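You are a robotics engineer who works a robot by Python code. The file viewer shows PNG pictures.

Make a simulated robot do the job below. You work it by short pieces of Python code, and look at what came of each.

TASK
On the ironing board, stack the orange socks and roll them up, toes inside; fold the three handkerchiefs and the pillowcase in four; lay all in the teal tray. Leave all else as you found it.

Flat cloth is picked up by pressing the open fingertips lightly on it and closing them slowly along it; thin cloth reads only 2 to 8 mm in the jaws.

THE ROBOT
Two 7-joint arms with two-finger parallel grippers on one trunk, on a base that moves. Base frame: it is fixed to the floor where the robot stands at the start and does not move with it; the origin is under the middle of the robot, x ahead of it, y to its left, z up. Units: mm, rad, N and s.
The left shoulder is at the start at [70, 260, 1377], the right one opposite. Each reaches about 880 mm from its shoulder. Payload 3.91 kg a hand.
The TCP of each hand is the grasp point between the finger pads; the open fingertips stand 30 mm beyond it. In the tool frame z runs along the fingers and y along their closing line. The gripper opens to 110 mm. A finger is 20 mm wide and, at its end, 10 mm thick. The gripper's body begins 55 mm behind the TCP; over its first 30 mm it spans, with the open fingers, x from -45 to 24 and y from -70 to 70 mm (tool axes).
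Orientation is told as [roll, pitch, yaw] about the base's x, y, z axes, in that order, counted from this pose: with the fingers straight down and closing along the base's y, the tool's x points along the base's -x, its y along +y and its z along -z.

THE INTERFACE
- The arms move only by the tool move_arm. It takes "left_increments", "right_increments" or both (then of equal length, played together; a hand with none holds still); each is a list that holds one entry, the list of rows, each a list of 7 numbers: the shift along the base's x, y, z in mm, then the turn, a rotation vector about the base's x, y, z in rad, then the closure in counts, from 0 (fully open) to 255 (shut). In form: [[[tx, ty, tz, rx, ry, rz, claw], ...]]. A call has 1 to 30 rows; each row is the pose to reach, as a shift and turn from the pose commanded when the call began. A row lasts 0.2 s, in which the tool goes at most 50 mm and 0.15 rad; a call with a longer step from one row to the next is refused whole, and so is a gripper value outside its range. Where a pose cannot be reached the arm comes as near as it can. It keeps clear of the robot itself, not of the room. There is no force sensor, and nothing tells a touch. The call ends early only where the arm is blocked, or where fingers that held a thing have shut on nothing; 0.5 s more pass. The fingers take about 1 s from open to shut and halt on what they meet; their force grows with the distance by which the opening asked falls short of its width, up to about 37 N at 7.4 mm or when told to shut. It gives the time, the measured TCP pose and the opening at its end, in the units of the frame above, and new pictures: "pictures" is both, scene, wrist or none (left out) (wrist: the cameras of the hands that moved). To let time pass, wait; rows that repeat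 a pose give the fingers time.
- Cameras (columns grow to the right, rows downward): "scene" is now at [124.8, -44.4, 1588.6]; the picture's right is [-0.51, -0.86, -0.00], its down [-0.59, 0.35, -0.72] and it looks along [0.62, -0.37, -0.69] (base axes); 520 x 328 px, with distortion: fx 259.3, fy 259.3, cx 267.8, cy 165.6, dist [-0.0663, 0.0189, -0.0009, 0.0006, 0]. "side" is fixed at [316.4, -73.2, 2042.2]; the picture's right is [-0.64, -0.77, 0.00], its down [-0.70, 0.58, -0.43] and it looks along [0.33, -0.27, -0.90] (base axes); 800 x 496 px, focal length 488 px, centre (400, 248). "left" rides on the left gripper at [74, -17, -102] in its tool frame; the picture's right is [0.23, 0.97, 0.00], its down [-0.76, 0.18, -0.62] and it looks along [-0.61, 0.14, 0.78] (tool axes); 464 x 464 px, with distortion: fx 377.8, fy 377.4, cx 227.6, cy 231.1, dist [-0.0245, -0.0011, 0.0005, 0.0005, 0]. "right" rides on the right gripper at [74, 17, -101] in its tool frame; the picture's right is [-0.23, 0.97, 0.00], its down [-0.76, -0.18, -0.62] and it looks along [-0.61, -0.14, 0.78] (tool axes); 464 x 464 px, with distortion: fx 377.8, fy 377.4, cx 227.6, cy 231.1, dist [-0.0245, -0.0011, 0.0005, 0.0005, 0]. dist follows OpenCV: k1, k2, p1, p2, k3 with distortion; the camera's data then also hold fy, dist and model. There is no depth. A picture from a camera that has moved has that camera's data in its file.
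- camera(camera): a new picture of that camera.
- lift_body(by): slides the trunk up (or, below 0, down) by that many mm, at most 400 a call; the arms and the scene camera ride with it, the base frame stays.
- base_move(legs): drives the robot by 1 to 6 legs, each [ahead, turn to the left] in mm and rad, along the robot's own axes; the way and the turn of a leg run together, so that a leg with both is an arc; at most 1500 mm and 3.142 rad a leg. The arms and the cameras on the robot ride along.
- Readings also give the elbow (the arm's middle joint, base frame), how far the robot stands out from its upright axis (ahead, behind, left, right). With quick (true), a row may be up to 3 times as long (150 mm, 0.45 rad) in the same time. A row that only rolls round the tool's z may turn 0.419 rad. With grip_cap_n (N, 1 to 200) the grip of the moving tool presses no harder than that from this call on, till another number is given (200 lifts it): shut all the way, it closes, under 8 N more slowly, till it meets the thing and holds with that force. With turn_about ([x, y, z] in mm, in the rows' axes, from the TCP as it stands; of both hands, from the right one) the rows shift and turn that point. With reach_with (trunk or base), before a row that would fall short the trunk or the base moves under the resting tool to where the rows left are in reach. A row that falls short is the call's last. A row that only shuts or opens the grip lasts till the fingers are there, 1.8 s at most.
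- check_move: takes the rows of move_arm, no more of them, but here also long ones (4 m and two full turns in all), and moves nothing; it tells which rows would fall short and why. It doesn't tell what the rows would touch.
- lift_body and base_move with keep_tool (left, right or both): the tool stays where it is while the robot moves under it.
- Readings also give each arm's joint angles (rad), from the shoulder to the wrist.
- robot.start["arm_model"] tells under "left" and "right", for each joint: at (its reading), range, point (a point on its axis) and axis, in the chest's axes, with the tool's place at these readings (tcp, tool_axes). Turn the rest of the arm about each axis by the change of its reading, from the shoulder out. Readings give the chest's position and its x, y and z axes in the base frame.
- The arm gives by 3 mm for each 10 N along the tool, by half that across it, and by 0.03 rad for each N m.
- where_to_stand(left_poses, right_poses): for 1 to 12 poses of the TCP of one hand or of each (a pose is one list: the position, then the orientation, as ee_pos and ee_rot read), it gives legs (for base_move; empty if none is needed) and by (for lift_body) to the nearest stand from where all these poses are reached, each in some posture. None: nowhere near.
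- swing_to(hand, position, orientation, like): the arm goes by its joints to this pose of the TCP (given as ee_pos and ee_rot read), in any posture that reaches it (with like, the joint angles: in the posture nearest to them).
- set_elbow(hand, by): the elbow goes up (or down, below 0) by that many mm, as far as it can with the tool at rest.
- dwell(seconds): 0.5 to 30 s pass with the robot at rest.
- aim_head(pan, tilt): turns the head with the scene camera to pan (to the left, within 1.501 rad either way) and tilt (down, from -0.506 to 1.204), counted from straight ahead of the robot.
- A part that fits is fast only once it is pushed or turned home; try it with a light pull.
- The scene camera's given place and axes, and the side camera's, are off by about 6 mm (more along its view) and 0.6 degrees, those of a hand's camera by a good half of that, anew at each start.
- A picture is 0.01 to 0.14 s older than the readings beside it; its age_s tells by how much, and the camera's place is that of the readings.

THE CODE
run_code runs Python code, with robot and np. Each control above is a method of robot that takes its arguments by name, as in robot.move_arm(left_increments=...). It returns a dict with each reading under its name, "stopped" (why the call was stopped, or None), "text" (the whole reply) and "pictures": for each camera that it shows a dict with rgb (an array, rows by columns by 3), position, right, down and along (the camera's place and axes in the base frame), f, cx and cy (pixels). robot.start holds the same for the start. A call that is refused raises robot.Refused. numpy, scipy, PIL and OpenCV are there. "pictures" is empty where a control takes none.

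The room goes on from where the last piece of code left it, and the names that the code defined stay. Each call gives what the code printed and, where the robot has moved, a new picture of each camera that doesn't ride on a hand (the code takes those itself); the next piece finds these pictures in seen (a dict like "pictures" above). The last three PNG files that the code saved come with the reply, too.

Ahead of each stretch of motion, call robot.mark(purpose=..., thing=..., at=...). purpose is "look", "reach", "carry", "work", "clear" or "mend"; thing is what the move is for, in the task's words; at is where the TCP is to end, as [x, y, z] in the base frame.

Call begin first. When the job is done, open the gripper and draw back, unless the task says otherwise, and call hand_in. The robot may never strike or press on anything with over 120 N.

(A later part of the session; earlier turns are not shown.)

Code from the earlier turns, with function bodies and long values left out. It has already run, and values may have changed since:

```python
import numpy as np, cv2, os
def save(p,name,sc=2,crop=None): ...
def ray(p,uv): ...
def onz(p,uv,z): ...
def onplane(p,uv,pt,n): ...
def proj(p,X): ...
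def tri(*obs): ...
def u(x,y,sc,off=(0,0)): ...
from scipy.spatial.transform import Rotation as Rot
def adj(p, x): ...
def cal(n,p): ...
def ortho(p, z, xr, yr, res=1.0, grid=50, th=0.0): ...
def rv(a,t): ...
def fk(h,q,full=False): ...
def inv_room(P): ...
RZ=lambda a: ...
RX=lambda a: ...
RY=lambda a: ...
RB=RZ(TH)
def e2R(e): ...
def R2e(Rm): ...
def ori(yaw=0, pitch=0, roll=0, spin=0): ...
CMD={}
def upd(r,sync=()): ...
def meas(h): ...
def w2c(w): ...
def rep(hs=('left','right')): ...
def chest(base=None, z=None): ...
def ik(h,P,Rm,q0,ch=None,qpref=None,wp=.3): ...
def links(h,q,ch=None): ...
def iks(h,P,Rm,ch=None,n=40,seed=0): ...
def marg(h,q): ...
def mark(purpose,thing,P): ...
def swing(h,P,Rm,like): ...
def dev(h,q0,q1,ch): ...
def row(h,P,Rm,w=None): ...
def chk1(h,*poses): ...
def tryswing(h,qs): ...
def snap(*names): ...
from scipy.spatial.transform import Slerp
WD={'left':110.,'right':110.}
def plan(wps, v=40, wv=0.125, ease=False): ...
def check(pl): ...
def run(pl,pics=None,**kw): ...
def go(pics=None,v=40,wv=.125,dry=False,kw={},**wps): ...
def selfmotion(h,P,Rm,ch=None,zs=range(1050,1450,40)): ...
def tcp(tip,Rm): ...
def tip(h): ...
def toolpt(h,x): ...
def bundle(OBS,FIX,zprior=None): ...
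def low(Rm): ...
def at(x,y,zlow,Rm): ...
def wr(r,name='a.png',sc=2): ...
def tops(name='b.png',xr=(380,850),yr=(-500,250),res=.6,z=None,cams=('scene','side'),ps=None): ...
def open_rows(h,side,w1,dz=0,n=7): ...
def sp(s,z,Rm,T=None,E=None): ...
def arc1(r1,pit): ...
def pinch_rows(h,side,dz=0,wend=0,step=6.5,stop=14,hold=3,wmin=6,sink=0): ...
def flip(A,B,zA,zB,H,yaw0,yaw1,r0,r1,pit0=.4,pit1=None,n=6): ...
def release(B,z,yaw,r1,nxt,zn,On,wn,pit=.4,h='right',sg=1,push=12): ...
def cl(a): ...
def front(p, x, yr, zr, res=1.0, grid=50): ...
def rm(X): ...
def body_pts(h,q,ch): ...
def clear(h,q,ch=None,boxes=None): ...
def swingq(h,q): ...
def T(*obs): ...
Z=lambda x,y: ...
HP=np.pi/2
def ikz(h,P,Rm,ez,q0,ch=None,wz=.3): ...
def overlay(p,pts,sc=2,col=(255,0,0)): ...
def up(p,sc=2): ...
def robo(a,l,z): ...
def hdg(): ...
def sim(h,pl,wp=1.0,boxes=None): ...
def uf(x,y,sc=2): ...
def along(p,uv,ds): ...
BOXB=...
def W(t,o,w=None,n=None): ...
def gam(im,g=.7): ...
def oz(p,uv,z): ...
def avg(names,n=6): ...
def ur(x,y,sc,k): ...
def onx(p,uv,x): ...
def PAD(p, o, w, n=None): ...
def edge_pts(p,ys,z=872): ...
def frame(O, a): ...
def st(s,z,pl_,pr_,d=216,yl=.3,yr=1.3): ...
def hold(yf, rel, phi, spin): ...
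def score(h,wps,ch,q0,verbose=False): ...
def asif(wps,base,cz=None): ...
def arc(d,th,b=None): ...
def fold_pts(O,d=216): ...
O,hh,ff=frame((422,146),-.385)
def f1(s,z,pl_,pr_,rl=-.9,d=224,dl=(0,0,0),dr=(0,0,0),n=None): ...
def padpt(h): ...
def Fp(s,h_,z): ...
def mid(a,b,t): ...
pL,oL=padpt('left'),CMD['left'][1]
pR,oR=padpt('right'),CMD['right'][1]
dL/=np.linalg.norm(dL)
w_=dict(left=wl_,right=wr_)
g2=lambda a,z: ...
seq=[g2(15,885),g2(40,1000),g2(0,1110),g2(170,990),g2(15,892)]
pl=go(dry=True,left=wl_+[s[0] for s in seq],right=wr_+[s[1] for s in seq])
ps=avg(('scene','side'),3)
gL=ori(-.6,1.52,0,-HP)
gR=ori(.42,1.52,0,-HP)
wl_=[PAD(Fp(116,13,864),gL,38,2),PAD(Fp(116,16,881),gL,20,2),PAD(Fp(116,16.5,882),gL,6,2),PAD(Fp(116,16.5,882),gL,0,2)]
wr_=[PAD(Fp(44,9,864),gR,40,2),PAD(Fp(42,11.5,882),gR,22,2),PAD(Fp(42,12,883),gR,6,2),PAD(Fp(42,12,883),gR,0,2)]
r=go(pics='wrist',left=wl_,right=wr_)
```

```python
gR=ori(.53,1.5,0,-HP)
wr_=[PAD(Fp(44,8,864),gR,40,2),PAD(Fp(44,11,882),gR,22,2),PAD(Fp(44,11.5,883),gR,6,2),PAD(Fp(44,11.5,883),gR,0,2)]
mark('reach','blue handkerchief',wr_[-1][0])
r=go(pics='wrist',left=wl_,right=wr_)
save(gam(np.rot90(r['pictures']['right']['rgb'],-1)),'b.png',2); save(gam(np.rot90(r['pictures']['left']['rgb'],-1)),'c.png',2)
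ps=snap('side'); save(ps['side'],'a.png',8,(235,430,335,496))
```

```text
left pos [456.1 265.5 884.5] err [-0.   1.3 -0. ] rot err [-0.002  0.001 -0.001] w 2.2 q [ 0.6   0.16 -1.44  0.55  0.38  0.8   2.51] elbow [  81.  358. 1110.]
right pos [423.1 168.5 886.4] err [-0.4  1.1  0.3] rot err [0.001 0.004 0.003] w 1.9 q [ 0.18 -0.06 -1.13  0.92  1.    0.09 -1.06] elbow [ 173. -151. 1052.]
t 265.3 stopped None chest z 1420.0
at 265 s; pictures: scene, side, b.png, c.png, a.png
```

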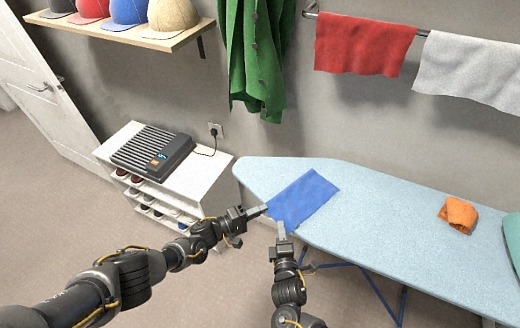

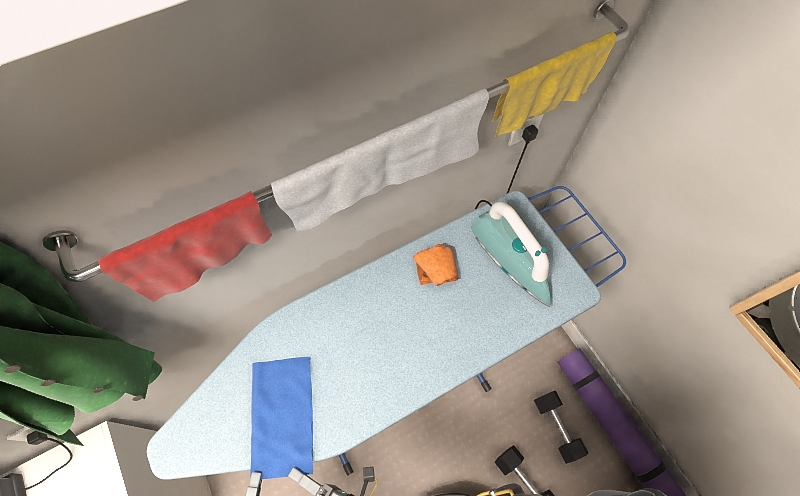

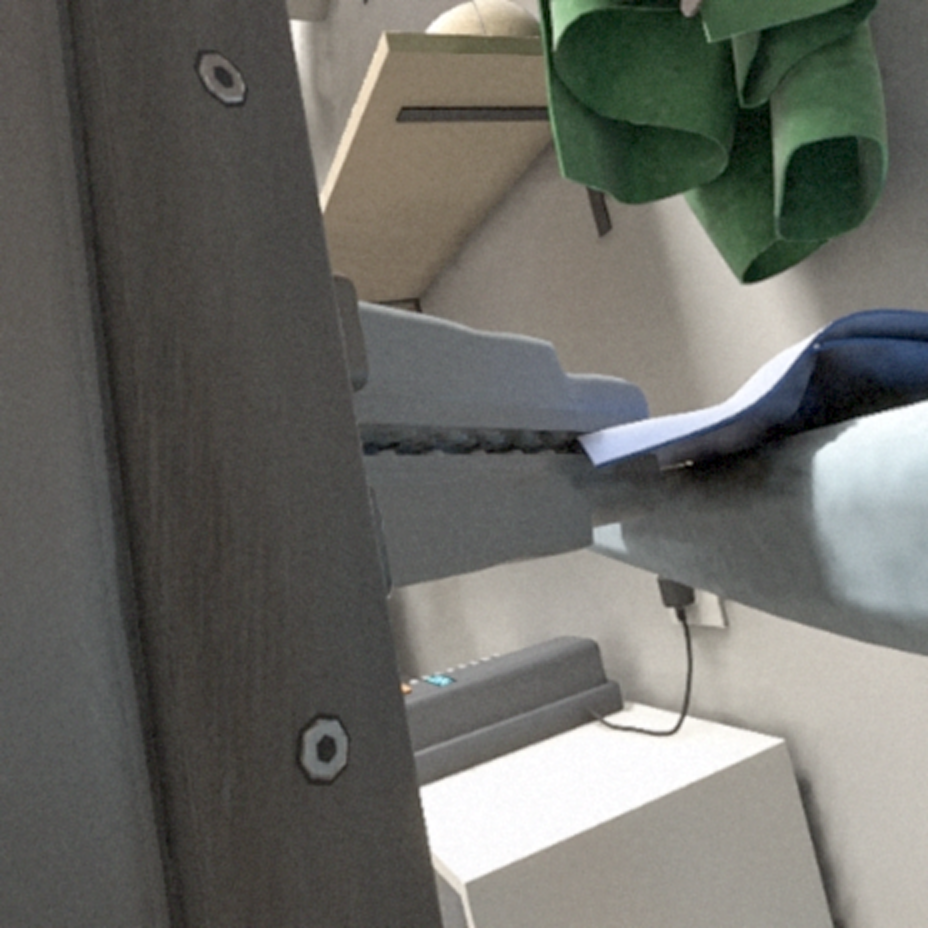

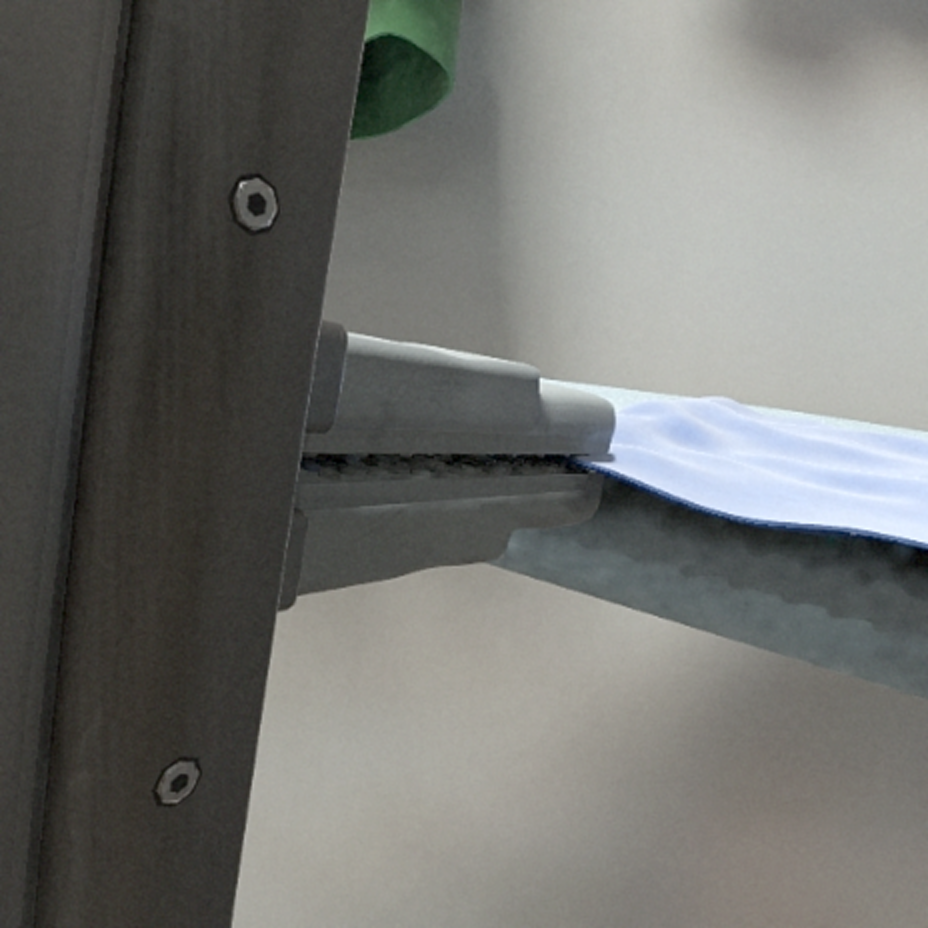

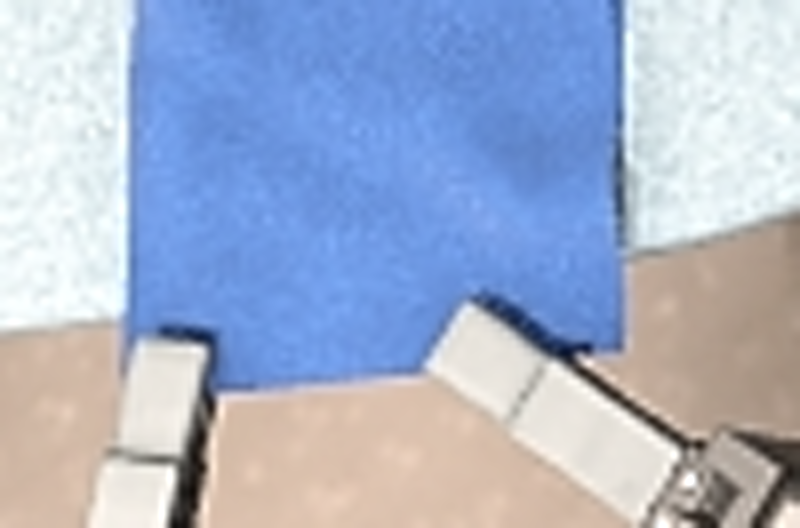

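```python
def tilt(o,phi,ax): return Rot.from_rotvec(np.array(ax,float)*phi).as_matrix()@o
def f2(a,z,phl,phr,ds=0,n=None):
    return (W(Fp(116+ds,a+2.5,z),tilt(gL,phl,ff),None,n),W(Fp(44+ds,a-2.5,z),tilt(gR,phr,ff),None,n))
seq=[f2(22,935,.1,.1),f2(15,1050,.2,.15,-10),f2(-12,1126,.25,.15,-30),f2(-8,1092,.25,.15,-35,2),f2(45,1072,.35,.25,-35),f2(110,1038,.45,.3,-35),f2(180,992,.5,.3,-35)]
w_=dict(left=[s[0] for s in seq],right=[s[1] for s in seq])
pl=go(dry=True,v=30,**w_)
for h in ('left','right'):
    qs=sim(h,pl,boxes=BOXB)
    for q in qs[::3]+[qs[-1]]: print('   ',q.round(2),links(h,q)[1:4].round().tolist())
```

```text
19 rows: every row is in reach
left model end q [ 0.83 -0.08 -0.77  0.75 -0.63 -0.18  2.07] err 0.0 clear {'board': -10, 'iron': 598, 'rail': 313, 'wall': 223, 'coat': 104} elbow [ 186.  323. 1184.]
    [ 0.62  0.29 -1.41  0.88  0.23  0.57  2.41] [[65.0, 409.0, 1121.0], [237.0, 379.0, 965.0], [306.0, 370.0, 931.0]]
    [ 0.63  0.46 -1.2   1.37 -0.09  0.18  2.34] [[34.0, 465.0, 1143.0], [243.0, 398.0, 1061.0], [308.0, 364.0, 1036.0]]
    [ 0.62  0.54 -0.99  1.72 -0.35 -0.13  2.43] [[16.0, 489.0, 1156.0], [235.0, 406.0, 1152.0], [293.0, 356.0, 1139.0]]
    [ 0.55  0.53 -0.81  1.87 -0.53 -0.27  2.47] [[3.0, 481.0, 1143.0], [220.0, 403.0, 1184.0], [273.0, 347.0, 1176.0]]
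    [ 0.58  0.33 -0.73  1.63 -0.67 -0.33  2.38] [[54.0, 429.0, 1127.0], [279.0, 378.0, 1167.0], [331.0, 321.0, 1156.0]]
    [ 0.67  0.13 -0.69  1.3  -0.73 -0.36  2.25] [[116.0, 377.0, 1138.0], [348.0, 349.0, 1155.0], [400.0, 293.0, 1141.0]]
    [ 0.83 -0.08 -0.77  0.75 -0.63 -0.18  2.07] [[186.0, 323.0, 1184.0], [415.0, 312.0, 1133.0], [470.0, 265.0, 1105.0]]
    [ 0.83 -0.08 -0.77  0.75 -0.63 -0.18  2.07] [[186.0, 323.0, 1184.0], [415.0, 312.0, 1133.0], [470.0, 265.0, 1105.0]]
right model end q [ 0.2   0.35 -0.77  1.64  0.5  -0.44 -0.96] err 0.0 clear {'board': -10, 'iron': 234, 'rail': 367, 'wall': 260, 'coat': 237} elbow [ 255. -288. 1069.]
    [ 0.16  0.01 -1.12  1.15  0.97 -0.03 -1.14] [[180.0, -175.0, 1048.0], [200.0, 30.0, 937.0], [266.0, 70.0, 931.0]]
    [ 0.12  0.09 -1.06  1.59  0.95 -0.27 -1.38] [[182.0, -208.0, 1045.0], [202.0, 23.0, 1015.0], [267.0, 64.0, 1025.0]]
    [ 0.07  0.04 -1.    1.93  0.99 -0.44 -1.71] [[156.0, -200.0, 1043.0], [182.0, 27.0, 1097.0], [250.0, 58.0, 1117.0]]
    [-0.01 -0.02 -0.97  2.07  1.   -0.45 -1.89] [[122.0, -191.0, 1042.0], [158.0, 24.0, 1128.0], [228.0, 49.0, 1147.0]]
    [ 0.05  0.12 -0.88  1.99  0.86 -0.55 -1.57] [[167.0, -230.0, 1043.0], [217.0, -8.0, 1096.0], [283.0, 25.0, 1120.0]]
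    [ 0.13  0.26 -0.82  1.87  0.68 -0.57 -1.23] [[218.0, -268.0, 1055.0], [286.0, -44.0, 1068.0], [345.0, -1.0, 1092.0]]
    [ 0.2   0.35 -0.77  1.64  0.5  -0.44 -0.96] [[255.0, -288.0, 1069.0], [353.0, -78.0, 1034.0], [410.0, -27.0, 1046.0]]
    [ 0.2   0.35 -0.77  1.64  0.5  -0.44 -0.96] [[255.0, -288.0, 1069.0], [353.0, -78.0, 1034.0], [410.0, -27.0, 1046.0]]
at 265 s; pictures: scene, side
```

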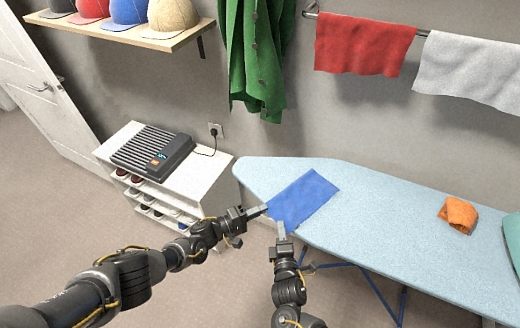

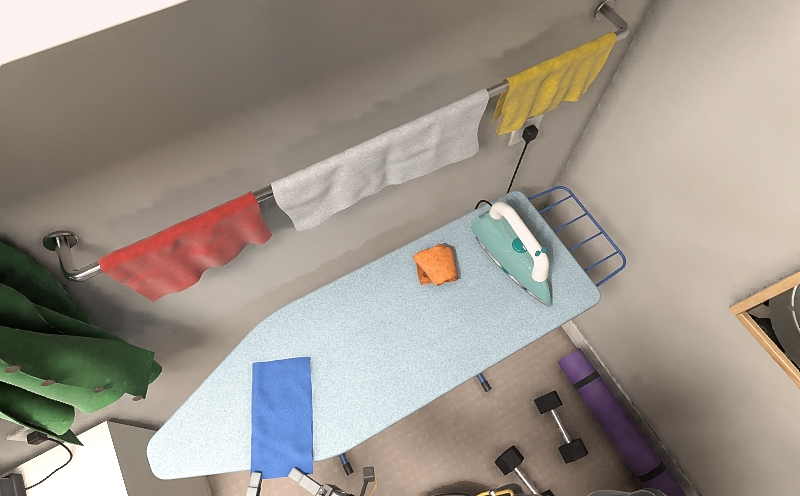

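```python
w_=dict(left=[s[0] for s in seq[:3]],right=[s[1] for s in seq[:3]])
mark('work','blue handkerchief',w_['right'][-1][0])
r=go(pics='wrist',v=30,**w_)
ps=avg(('scene','side'),3)
save(ps['scene'],'a.png',6,(210,140,360,280)); save(gam(np.rot90(r['pictures']['right']['rgb'],-1)),'b.png',1.5); save(gam(np.rot90(r['pictures']['left']['rgb'],-1)),'c.png',1.5)
```

```text
left pos [ 420.9  246.1 1135.1] err [-1.1  0.4  0.4] rot err [ 0.    -0.003  0.001] w 2.2 q [ 1.09  0.69 -1.65  1.91  0.05 -0.23  2.76] elbow [  51.  553. 1272.]
right pos [ 386.7  149.9 1132.5] err [-1.8  0.8  1.7] rot err [-0.001 -0.002  0.005] w 1.9 q [ 0.12  0.02 -1.12  2.09  1.21 -0.51 -1.92] elbow [ 167. -185. 1045.]
t 268.2 stopped None chest z 1419.6
at 271 s; pictures: scene, side, a.png, b.png, c.png
```

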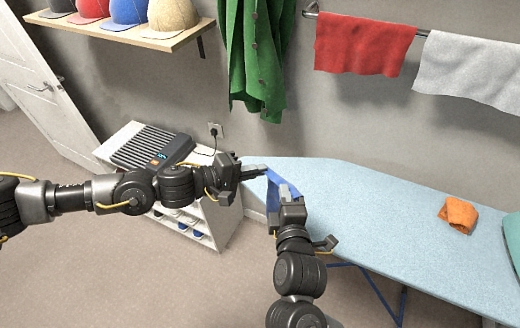

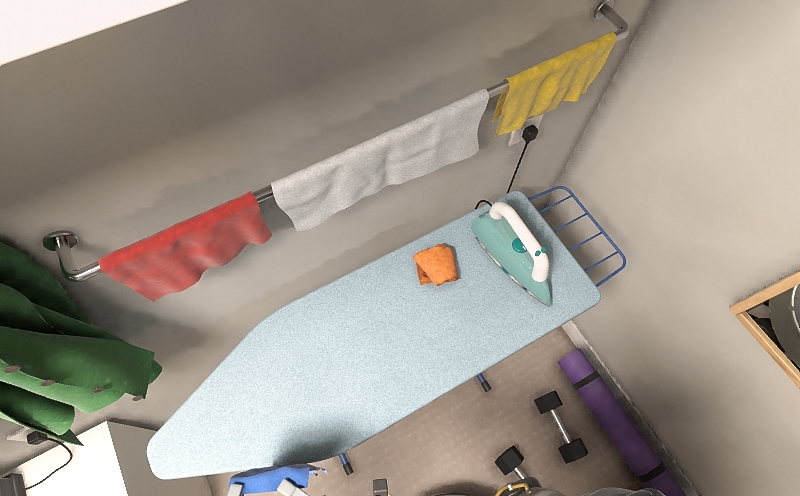

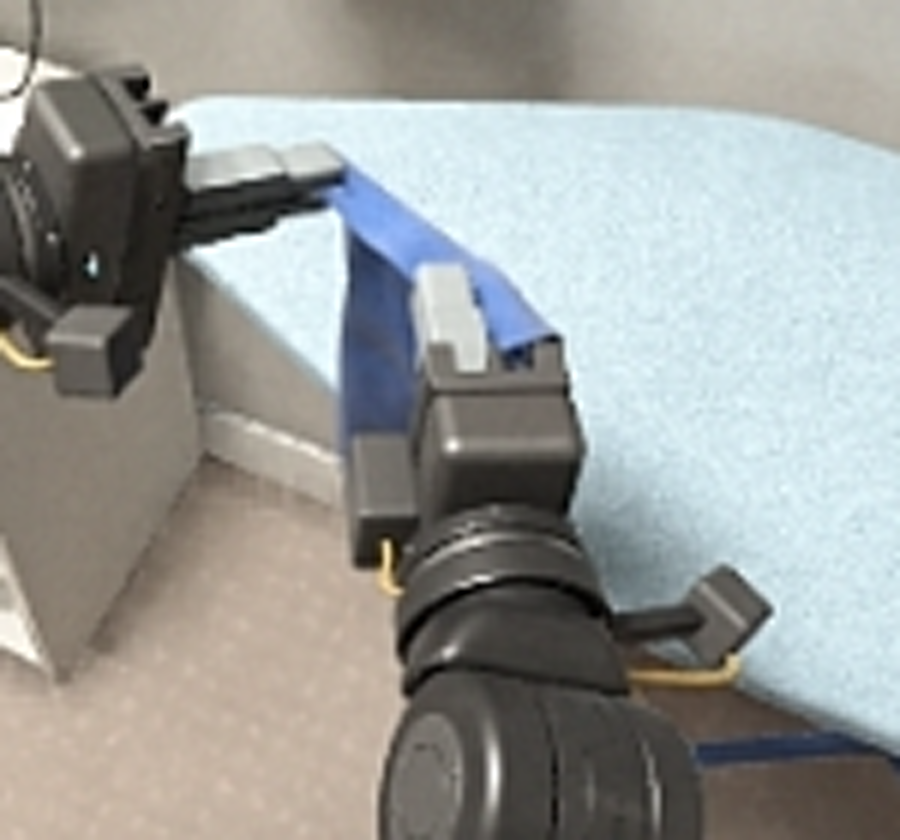

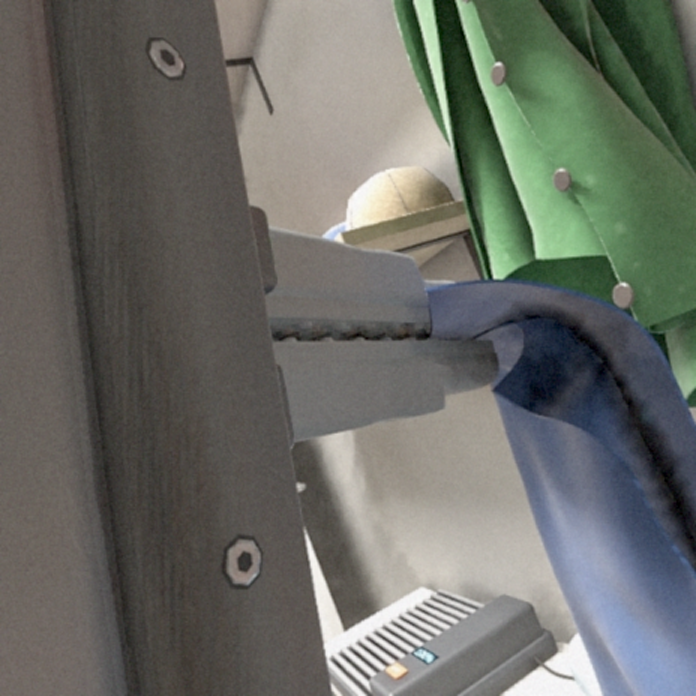

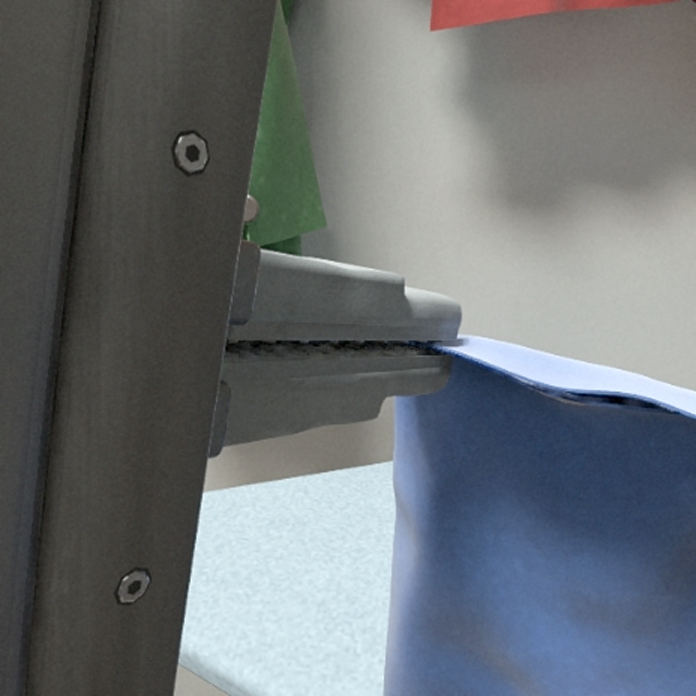

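```python
save(ps['side'],'c.png',8,(215,440,345,496))
w_=dict(left=[s[0] for s in seq[3:]],right=[s[1] for s in seq[3:]])
mark('work','blue handkerchief',w_['right'][-1][0])
r=go(pics='wrist',v=25,**w_)
ps=avg(('scene','side'),3)
tops('a.png',(380,680),(20,320),.4,882,ps=ps)
```

```text
left pos [ 600.1  168.  1007.3] err [-0.7  0.1 -0.1] rot err [ 0.001 -0.005 -0.002] w 2.2 q [ 1.    0.02 -1.37  0.83 -0.37  0.04  2.6 ] elbow [ 199.  358. 1220.]
right pos [565.6  72.5 999.6] err [0.2 0.5 0.2] rot err [ 0.002  0.002 -0.002] w 1.9 q [ 0.29  0.42 -0.95  1.63  0.61 -0.48 -0.86] elbow [ 287. -298. 1084.]
t 275.1 stopped None chest z 1419.3
at 275 s; pictures: scene, side, c.png, a.png
```

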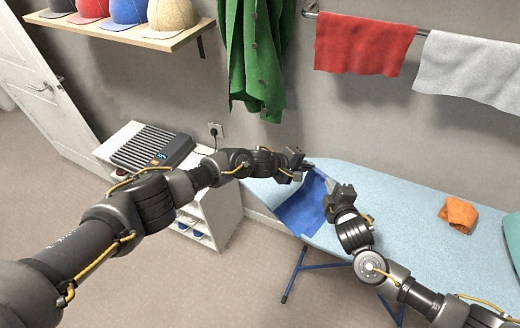

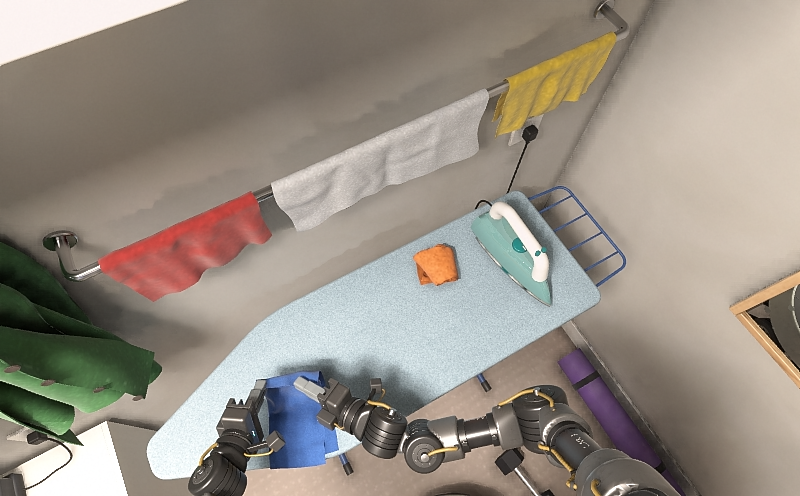

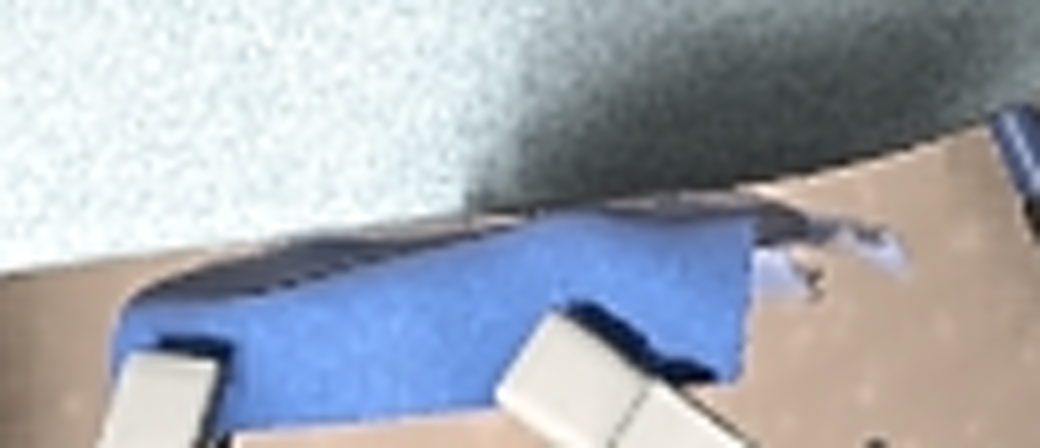

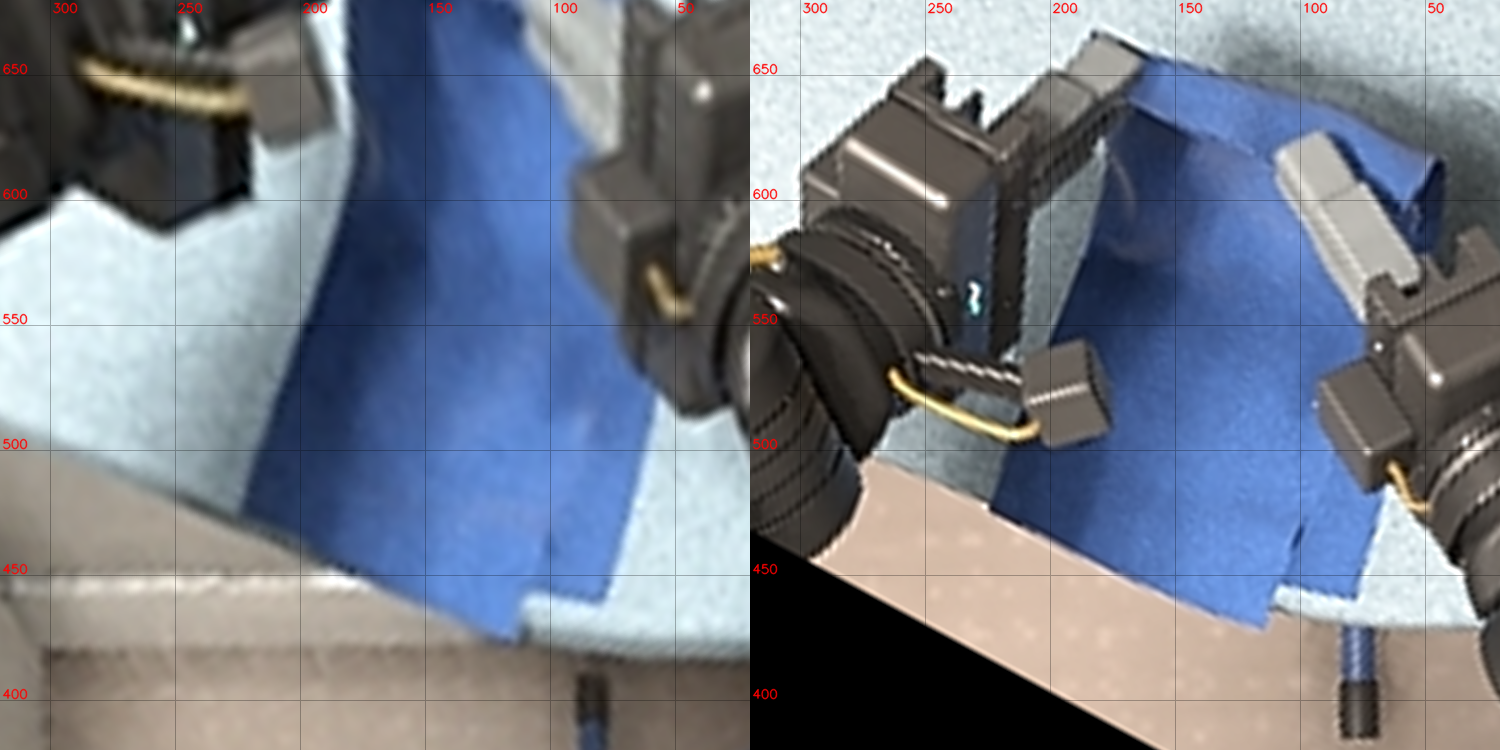

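```python
def f3(a,z,phl,phr,ds=-35,da=0,dz=0,n=None):
    return (W(Fp(116+ds,a+2.5,z),tilt(gL,phl,ff),None,n),W(Fp(44+ds,a-2.5+da,z+dz),tilt(gR,phr,ff),None,n))
seq=[f3(100,1065,.4,.3,-40),f3(20,1122,.3,.2,-45,dz=-5),f3(-8,1126,.25,.2,-45,dz=-8)]
w_=dict(left=[s[0] for s in seq],right=[s[1] for s in seq])
mark('mend','blue handkerchief',w_['right'][-1][0])
r=go(v=35,**w_)
r=upd(robot.lift_body(by=-50),('left','right')); rep()
seq=[f3(45,1058,.35,.3,-45,-3,-7),f3(110,1020,.5,.45,-45,-5,-6),f3(168,972,.62,.6,-45,-7,-3),f3(208,925,.72,.72,-45,-8,0)]
w_=dict(left=[s[0] for s in seq],right=[s[1] for s in seq])
pl=go(dry=True,v=25,**w_); sim('left',pl,boxes=BOXB); sim('right',pl,boxes=BOXB)
if check(pl)=='every row is in reach':
    mark('mend','blue handkerchief',w_['right'][-1][0])
    r=go(v=25,**w_)
    ps=avg(('scene','side'),3)
    tops('a.png',(380,700),(0,320),.4,882,ps=ps)
```

```text
left pos [ 419.5  231.2 1134.5] err [-0.5  0.9 -0.2] rot err [-0.001 -0.003 -0.004] w 2.2 q [ 0.82  0.64 -1.24  1.92 -0.22 -0.27  2.64] elbow [  27.  527. 1208.]
right pos [ 385.9  134.5 1124.9] err [-0.9  0.9  1.2] rot err [ 0.002 -0.001  0.001] w 1.9 q [ 0.09  0.04 -1.1   2.13  1.2  -0.53 -1.89] elbow [ 160. -199. 1043.]
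t 277.9 stopped None chest z 1419.9
left pos [ 418.3  231.2 1085.1] err [0. 0. 0.] rot err [0. 0. 0.] w 2.2 q [ 0.82  0.65 -1.25  1.92 -0.22 -0.27  2.64] elbow [  28.  528. 1160.]
right pos [ 385.5  134.6 1074.7] err [0. 0. 0.] rot err [0. 0. 0.] w 1.9 q [ 0.1   0.04 -1.12  2.13  1.22 -0.53 -1.89] elbow [ 164. -199.  993.]
t 279.5 stopped None chest z 1369.6
14 rows: every row is in reach
left model end q [ 1.16 -0.32 -1.84  0.24 -0.4   0.38  2.99] err 0.3 clear {'board': 15, 'iron': 567, 'rail': 327, 'wall': 196, 'coat': 100} elbow [ 250.  246. 1222.]
right model end q [ 0.25  0.46 -0.64  1.68  0.03 -0.61 -0.35] err 0.0 clear {'board': 14, 'iron': 187, 'rail': 376, 'wall': 234, 'coat': 250} elbow [ 288. -318. 1040.]
left pos [626.6 146.3 946.9] err [-0.1 -0.3  1.5] rot err [ 0.    -0.002  0.01 ] w 2.2 q [ 1.15 -0.35 -1.83  0.18 -0.41  0.41  2.97] elbow [ 249.  233. 1223.]
right pos [585.6  52.9 938.3] err [ 1.2 -0.7 -0.3] rot err [ 0.001  0.004 -0.004] w 1.9 q [ 0.35  0.55 -0.83  1.67  0.13 -0.62 -0.22] elbow [ 321. -333. 1062.]
t 284.6 stopped None chest z 1369.8
at 285 s; pictures: scene, side, a.png
```

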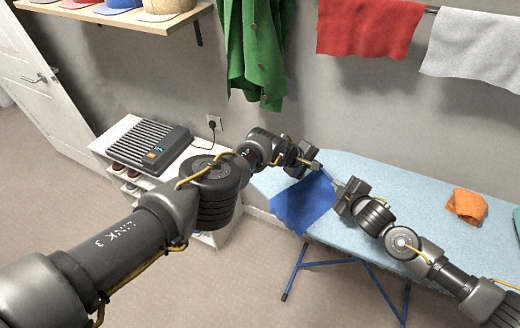

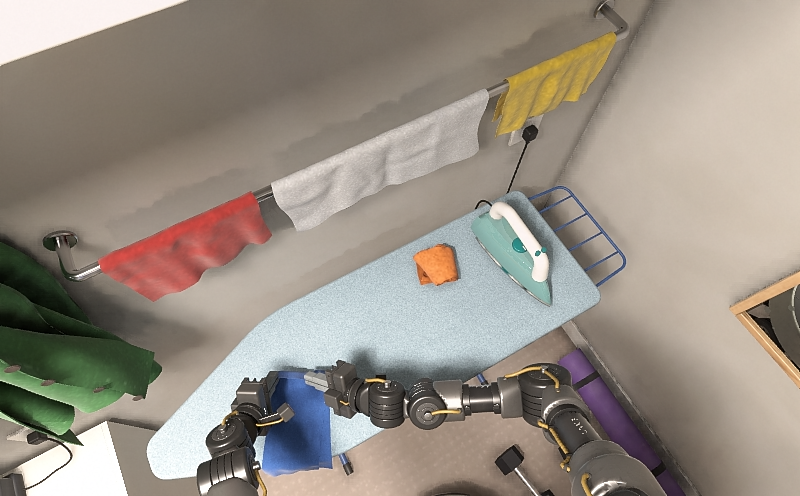

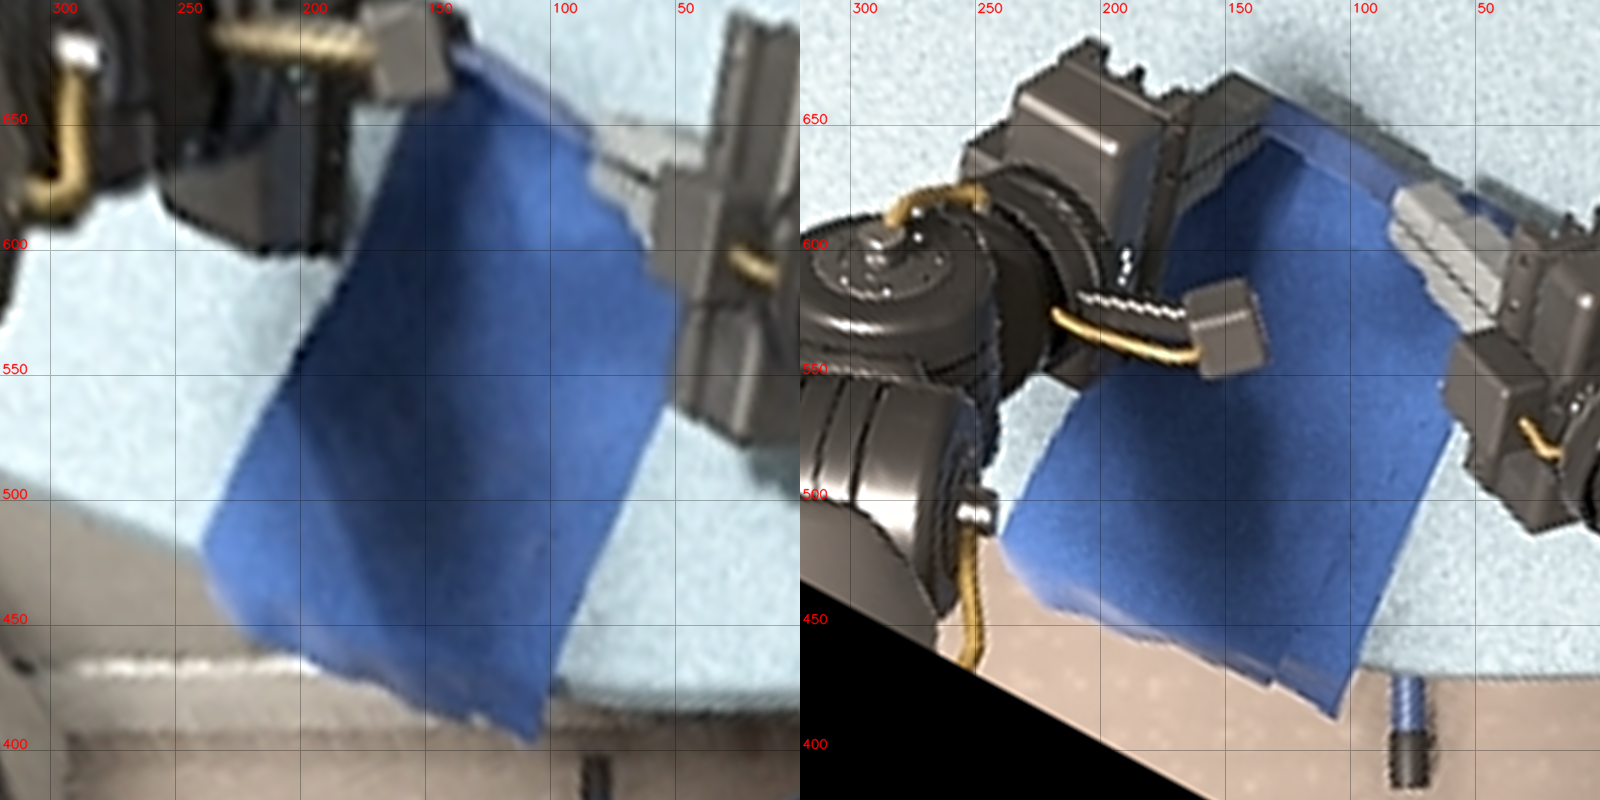

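```python
pL,oL=padpt('left'),CMD['left'][1]; pR,oR=padpt('right'),CMD['right'][1]
gL=ori(-.6,1.52,0,-HP); gR=ori(.35,1.5,0,-HP)
wl_=[PAD(pL,oL,36,3),PAD(pL-30*hh+[0,0,25],oL,40),PAD(Fp(95,60,975),mid(oL,gL,.55),40),PAD(Fp(105,-30,915),gL,40),PAD(Fp(105,-30,858),gL,40)]
wr_=[PAD(pR,oR,36,3),PAD(pR-30*hh+[0,0,25],oR,40),PAD(Fp(-15,60,975),mid(oR,gR,.55),40),PAD(Fp(-25,-30,915),gR,40),PAD(Fp(-25,-30,858),gR,40)]
pl=go(dry=True,left=wl_,right=wr_); sim('left',pl,boxes=BOXB); sim('right',pl,boxes=BOXB)
if check(pl)=='every row is in reach':
    mark('mend','blue handkerchief',wr_[-1][0])
    r=go(pics='wrist',left=wl_,right=wr_)
    ps=avg(('scene','side'),4)
    tops('a.png',(380,720),(-20,320),.4,882,ps=ps); save(gam(np.rot90(r['pictures']['right']['rgb'],-1)),'b.png',2); save(gam(np.rot90(r['pictures']['left']['rgb'],-1)),'c.png',2)
```

```text
13 rows: left hand would fall short: row 1, 2, 3 (row 1: joint 7 at its end (1 is at the shoulder); short by 9.0 mm and 0.0 rad; another posture of the arm reaches the last pose; with reach_with the robot looks for a place from which the rows are in reach)
left model end q [ 0.59  0.06  0.48  0.04 -1.34 -0.08  0.59] err 19.6 clear {'board': -14, 'iron': 562, 'rail': 303, 'wall': 189, 'coat': 71} elbow [  95.  375. 1072.]
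right model end q [-0.12 -0.11 -0.89  1.33  1.01  0.2  -1.46] err 0.0 clear {'board': 16, 'iron': 149, 'rail': 358, 'wall': 223, 'coat': 262} elbow [  71. -180.  997.]
at 285 s; pictures: scene, side
```

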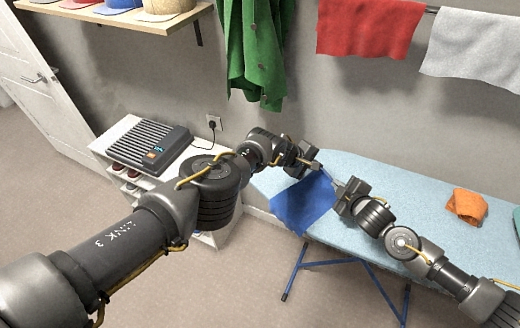

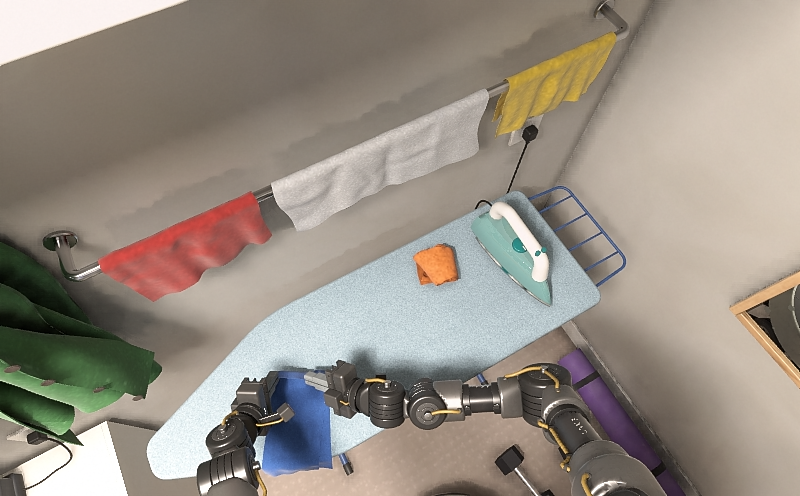

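```python
PL=CMD['left'][0]
wl_=[(PL-2*hh+[0,0,3],oL,30,3),(PL-30*hh+[0,0,35],oL,40),PAD(Fp(95,60,975),mid(oL,gL,.55),40),PAD(Fp(105,-30,915),gL,40),PAD(Fp(105,-30,858),gL,40)]
pl=go(dry=True,left=wl_,right=wr_); sim('left',pl,boxes=BOXB); sim('right',pl,boxes=BOXB)
if check(pl)=='every row is in reach':
    mark('mend','blue handkerchief',wr_[-1][0])
    r=go(pics='wrist',left=wl_,right=wr_)
    ps=avg(('scene','side'),4)
    tops('a.png',(380,720),(-20,320),.4,882,ps=ps); save(gam(np.rot90(r['pictures']['right']['rgb'],-1)),'b.png',2); save(gam(np.rot90(r['pictures']['left']['rgb'],-1)),'c.png',2)
```

```text
15 rows: every row is in reach
left model end q [ 0.33  0.32 -0.68  1.12 -0.47  0.48  1.81] err 0.0 clear {'board': -10, 'iron': 567, 'rail': 322, 'wall': 196, 'coat': 100} elbow [ -16.  393. 1032.]
right model end q [-0.13 -0.11 -0.89  1.33  1.    0.2  -1.47] err 0.0 clear {'board': 16, 'iron': 148, 'rail': 358, 'wall': 223, 'coat': 263} elbow [  70. -180.  997.]
left pos [412.  270.2 879.6] err [ 2.3 -0.7  0.1] rot err [-0.     0.     0.006] w 40.0 q [ 0.44  0.41 -1.08  1.14 -0.05  0.53  2.12] elbow [  -5.  424. 1052.]
right pos [359.1 123.1 879.5] err [ 1.1 -1.2 -0.6] rot err [0.001 0.004 0.003] w 40.7 q [-0.04 -0.06 -1.07  1.28  1.18  0.08 -1.36] elbow [ 103. -185.  993.]
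t 289.1 stopped None chest z 1369.3
at 289 s; pictures: scene, side, a.png, b.png, c.png
```

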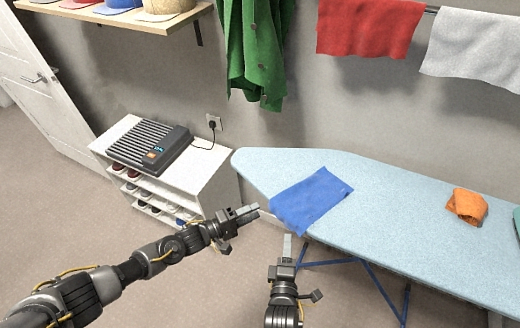

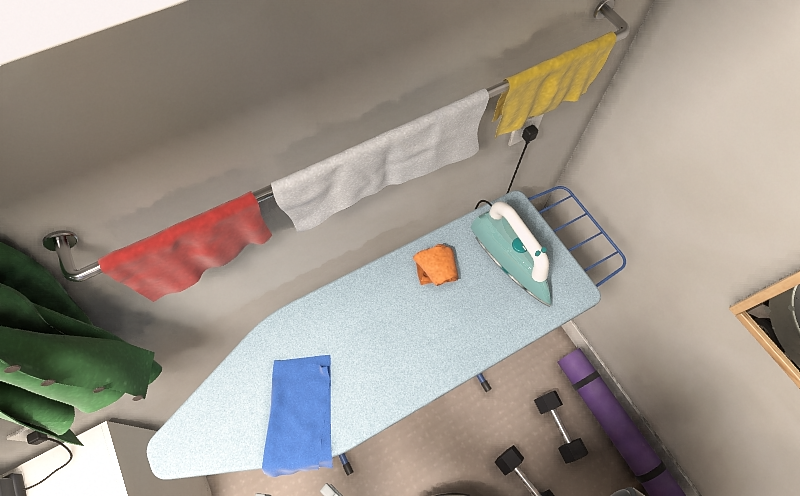

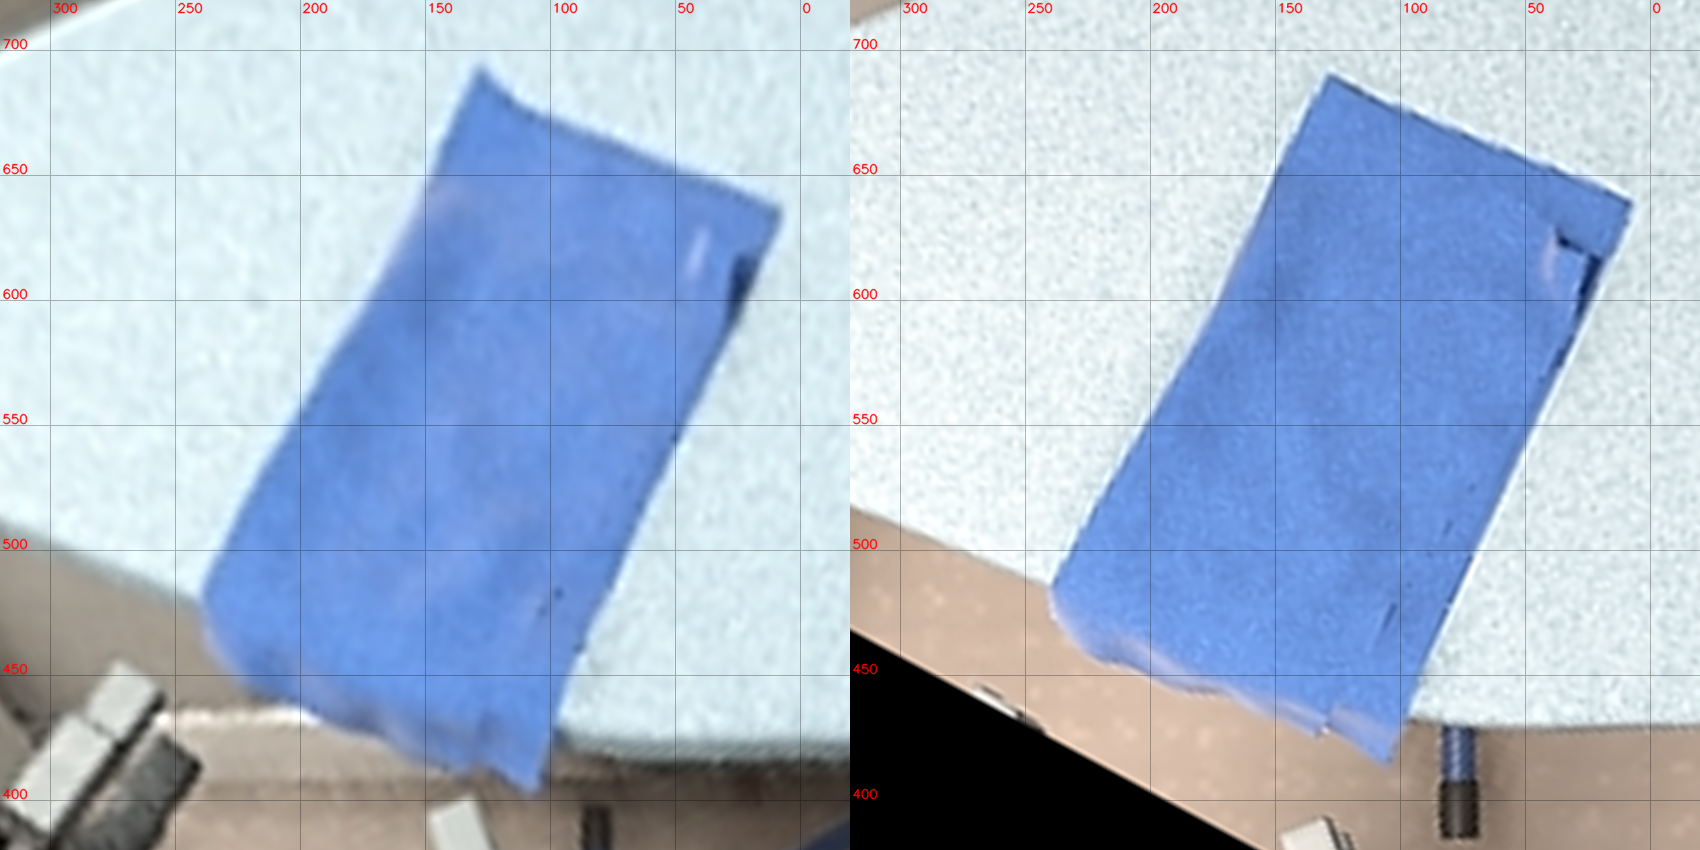

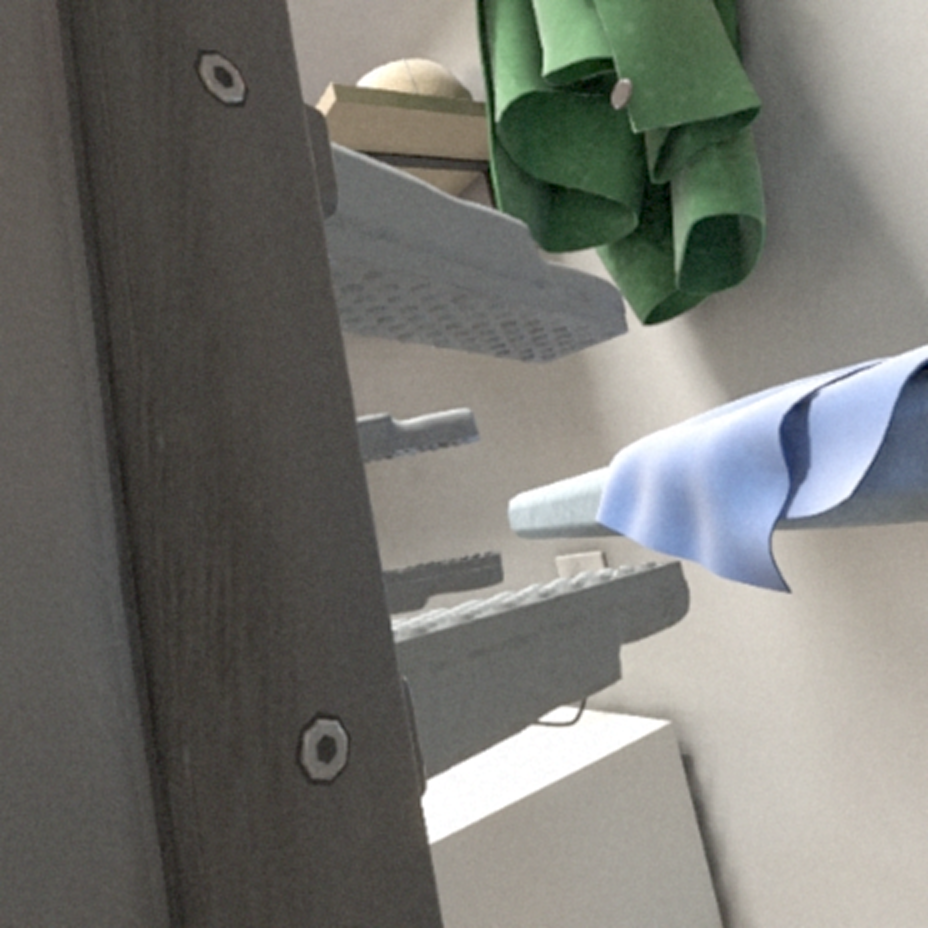

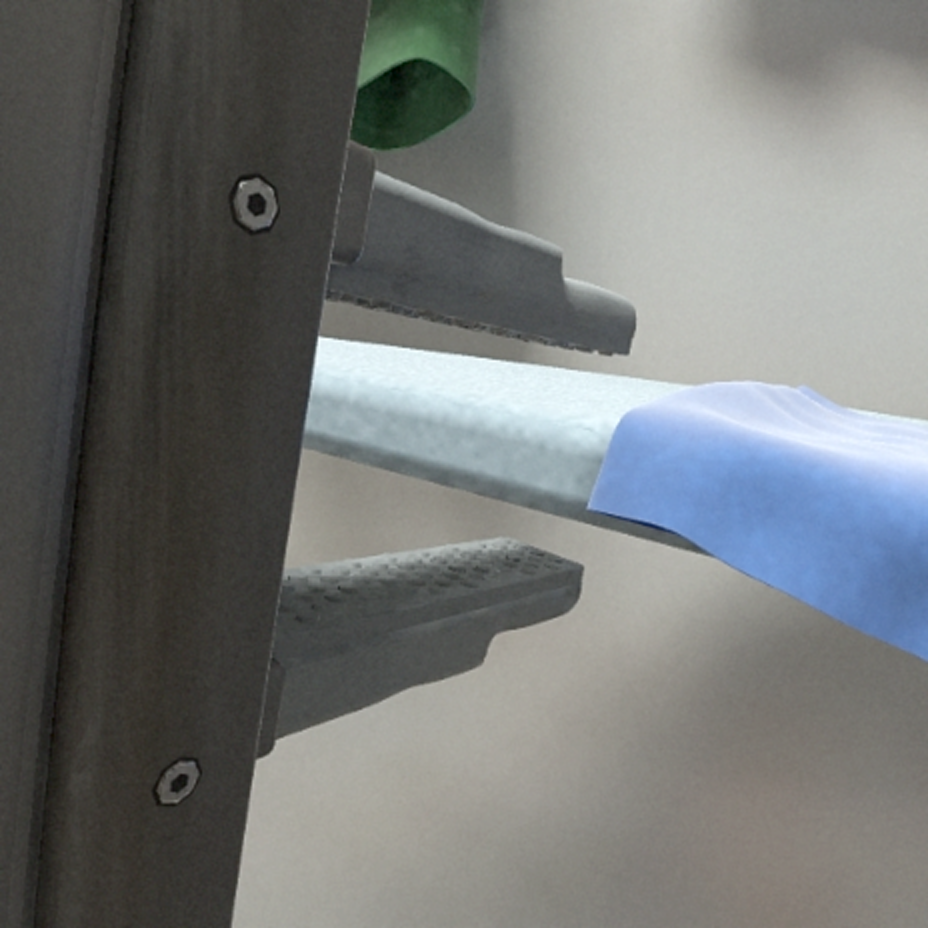

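```python
ps=avg(('scene','side','left','right'),3)
S,D_,L,R_=[cal(n,ps[n]) for n in ('scene','side','left','right')]
def fr(X): X=np.array(X,float); return np.array([(X-O)@ff,(X-O)@hh,X[2]]).round(1)
def onh(p,uv,hv):
    o,v=ray(p,uv); o=RB.T@o; v=RB.T@v; return fr(o+v*(hv-(o-O)@hh)/(v@hh))
X,e=T((L,ur(590,510,2,-1)),(R_,ur(598,522,2,-1))); print('crease corner',fr(X),e)
sd=lambda x,y: tuple(proj(D_,[RB@np.array([x,y,882.])])[0])
X,e=T((D_,sd(426,132)),(R_,ur(790,592,2,-1))); print('D',fr(X),e)
X,e=T((D_,sd(415,105)),(R_,ur(790,517,2,-1))); print('C?',fr(X),e)
X,e=T((D_,sd(415,105)),(R_,ur(825,513,2,-1))); print('C?',fr(X),e)
for nm,p,xy in (('L hem',L,(670,530)),('L hem',L,(800,600)),('L hem',L,(925,660)),('R hem',R_,(690,560)),('R hem',R_,(740,580)),('R board low',R_,(900,522)),('L board low',L,(450,487))):
    print(nm,xy,[onh(p,ur(*xy,2,-1),hv).tolist() for hv in (0,10,22)])
save(gam(np.rot90(ps['right']['rgb'],-1)),'b.png',5,(280,150,464,320)); save(ps['side'],'a.png',10,(250,440,345,490))
```

```text
crease corner [108.7  11.7 859.2] [0.3, 0.3]
D [ -5.5  10.7 839.8] [0.3, 0.3]
C? [-34.5   4.6 857.8] [6.0, 6.0]
C? [-35.9   7.2 857.3] [3.1, 3.1]
L hem (670, 530) [[86.5, -0.0, 862.5], [88.3, 10.0, 860.1], [90.4, 22.0, 857.2]]
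L hem (800, 600) [[57.5, 0.0, 855.0], [57.6, 10.0, 852.1], [57.6, 22.0, 848.7]]
L hem (925, 660) [[33.1, 0.0, 850.0], [31.7, 10.0, 846.8], [29.9, 22.0, 843.0]]
R hem (690, 560) [[15.3, -0.0, 849.2], [37.1, 10.0, 846.4], [63.3, 22.0, 843.0]]
R hem (740, 580) [[-6.3, 0.0, 845.2], [12.8, 10.0, 841.9], [35.7, 22.0, 837.9]]
R board low (900, 522) [[-58.0, 0.0, 856.1], [-45.5, 10.0, 854.2], [-30.4, 22.0, 851.8]]
L board low (450, 487) [[142.5, -0.0, 859.0], [147.6, 10.0, 856.4], [153.7, 22.0, 853.3]]
at 289 s; pictures: b.png, a.png
```

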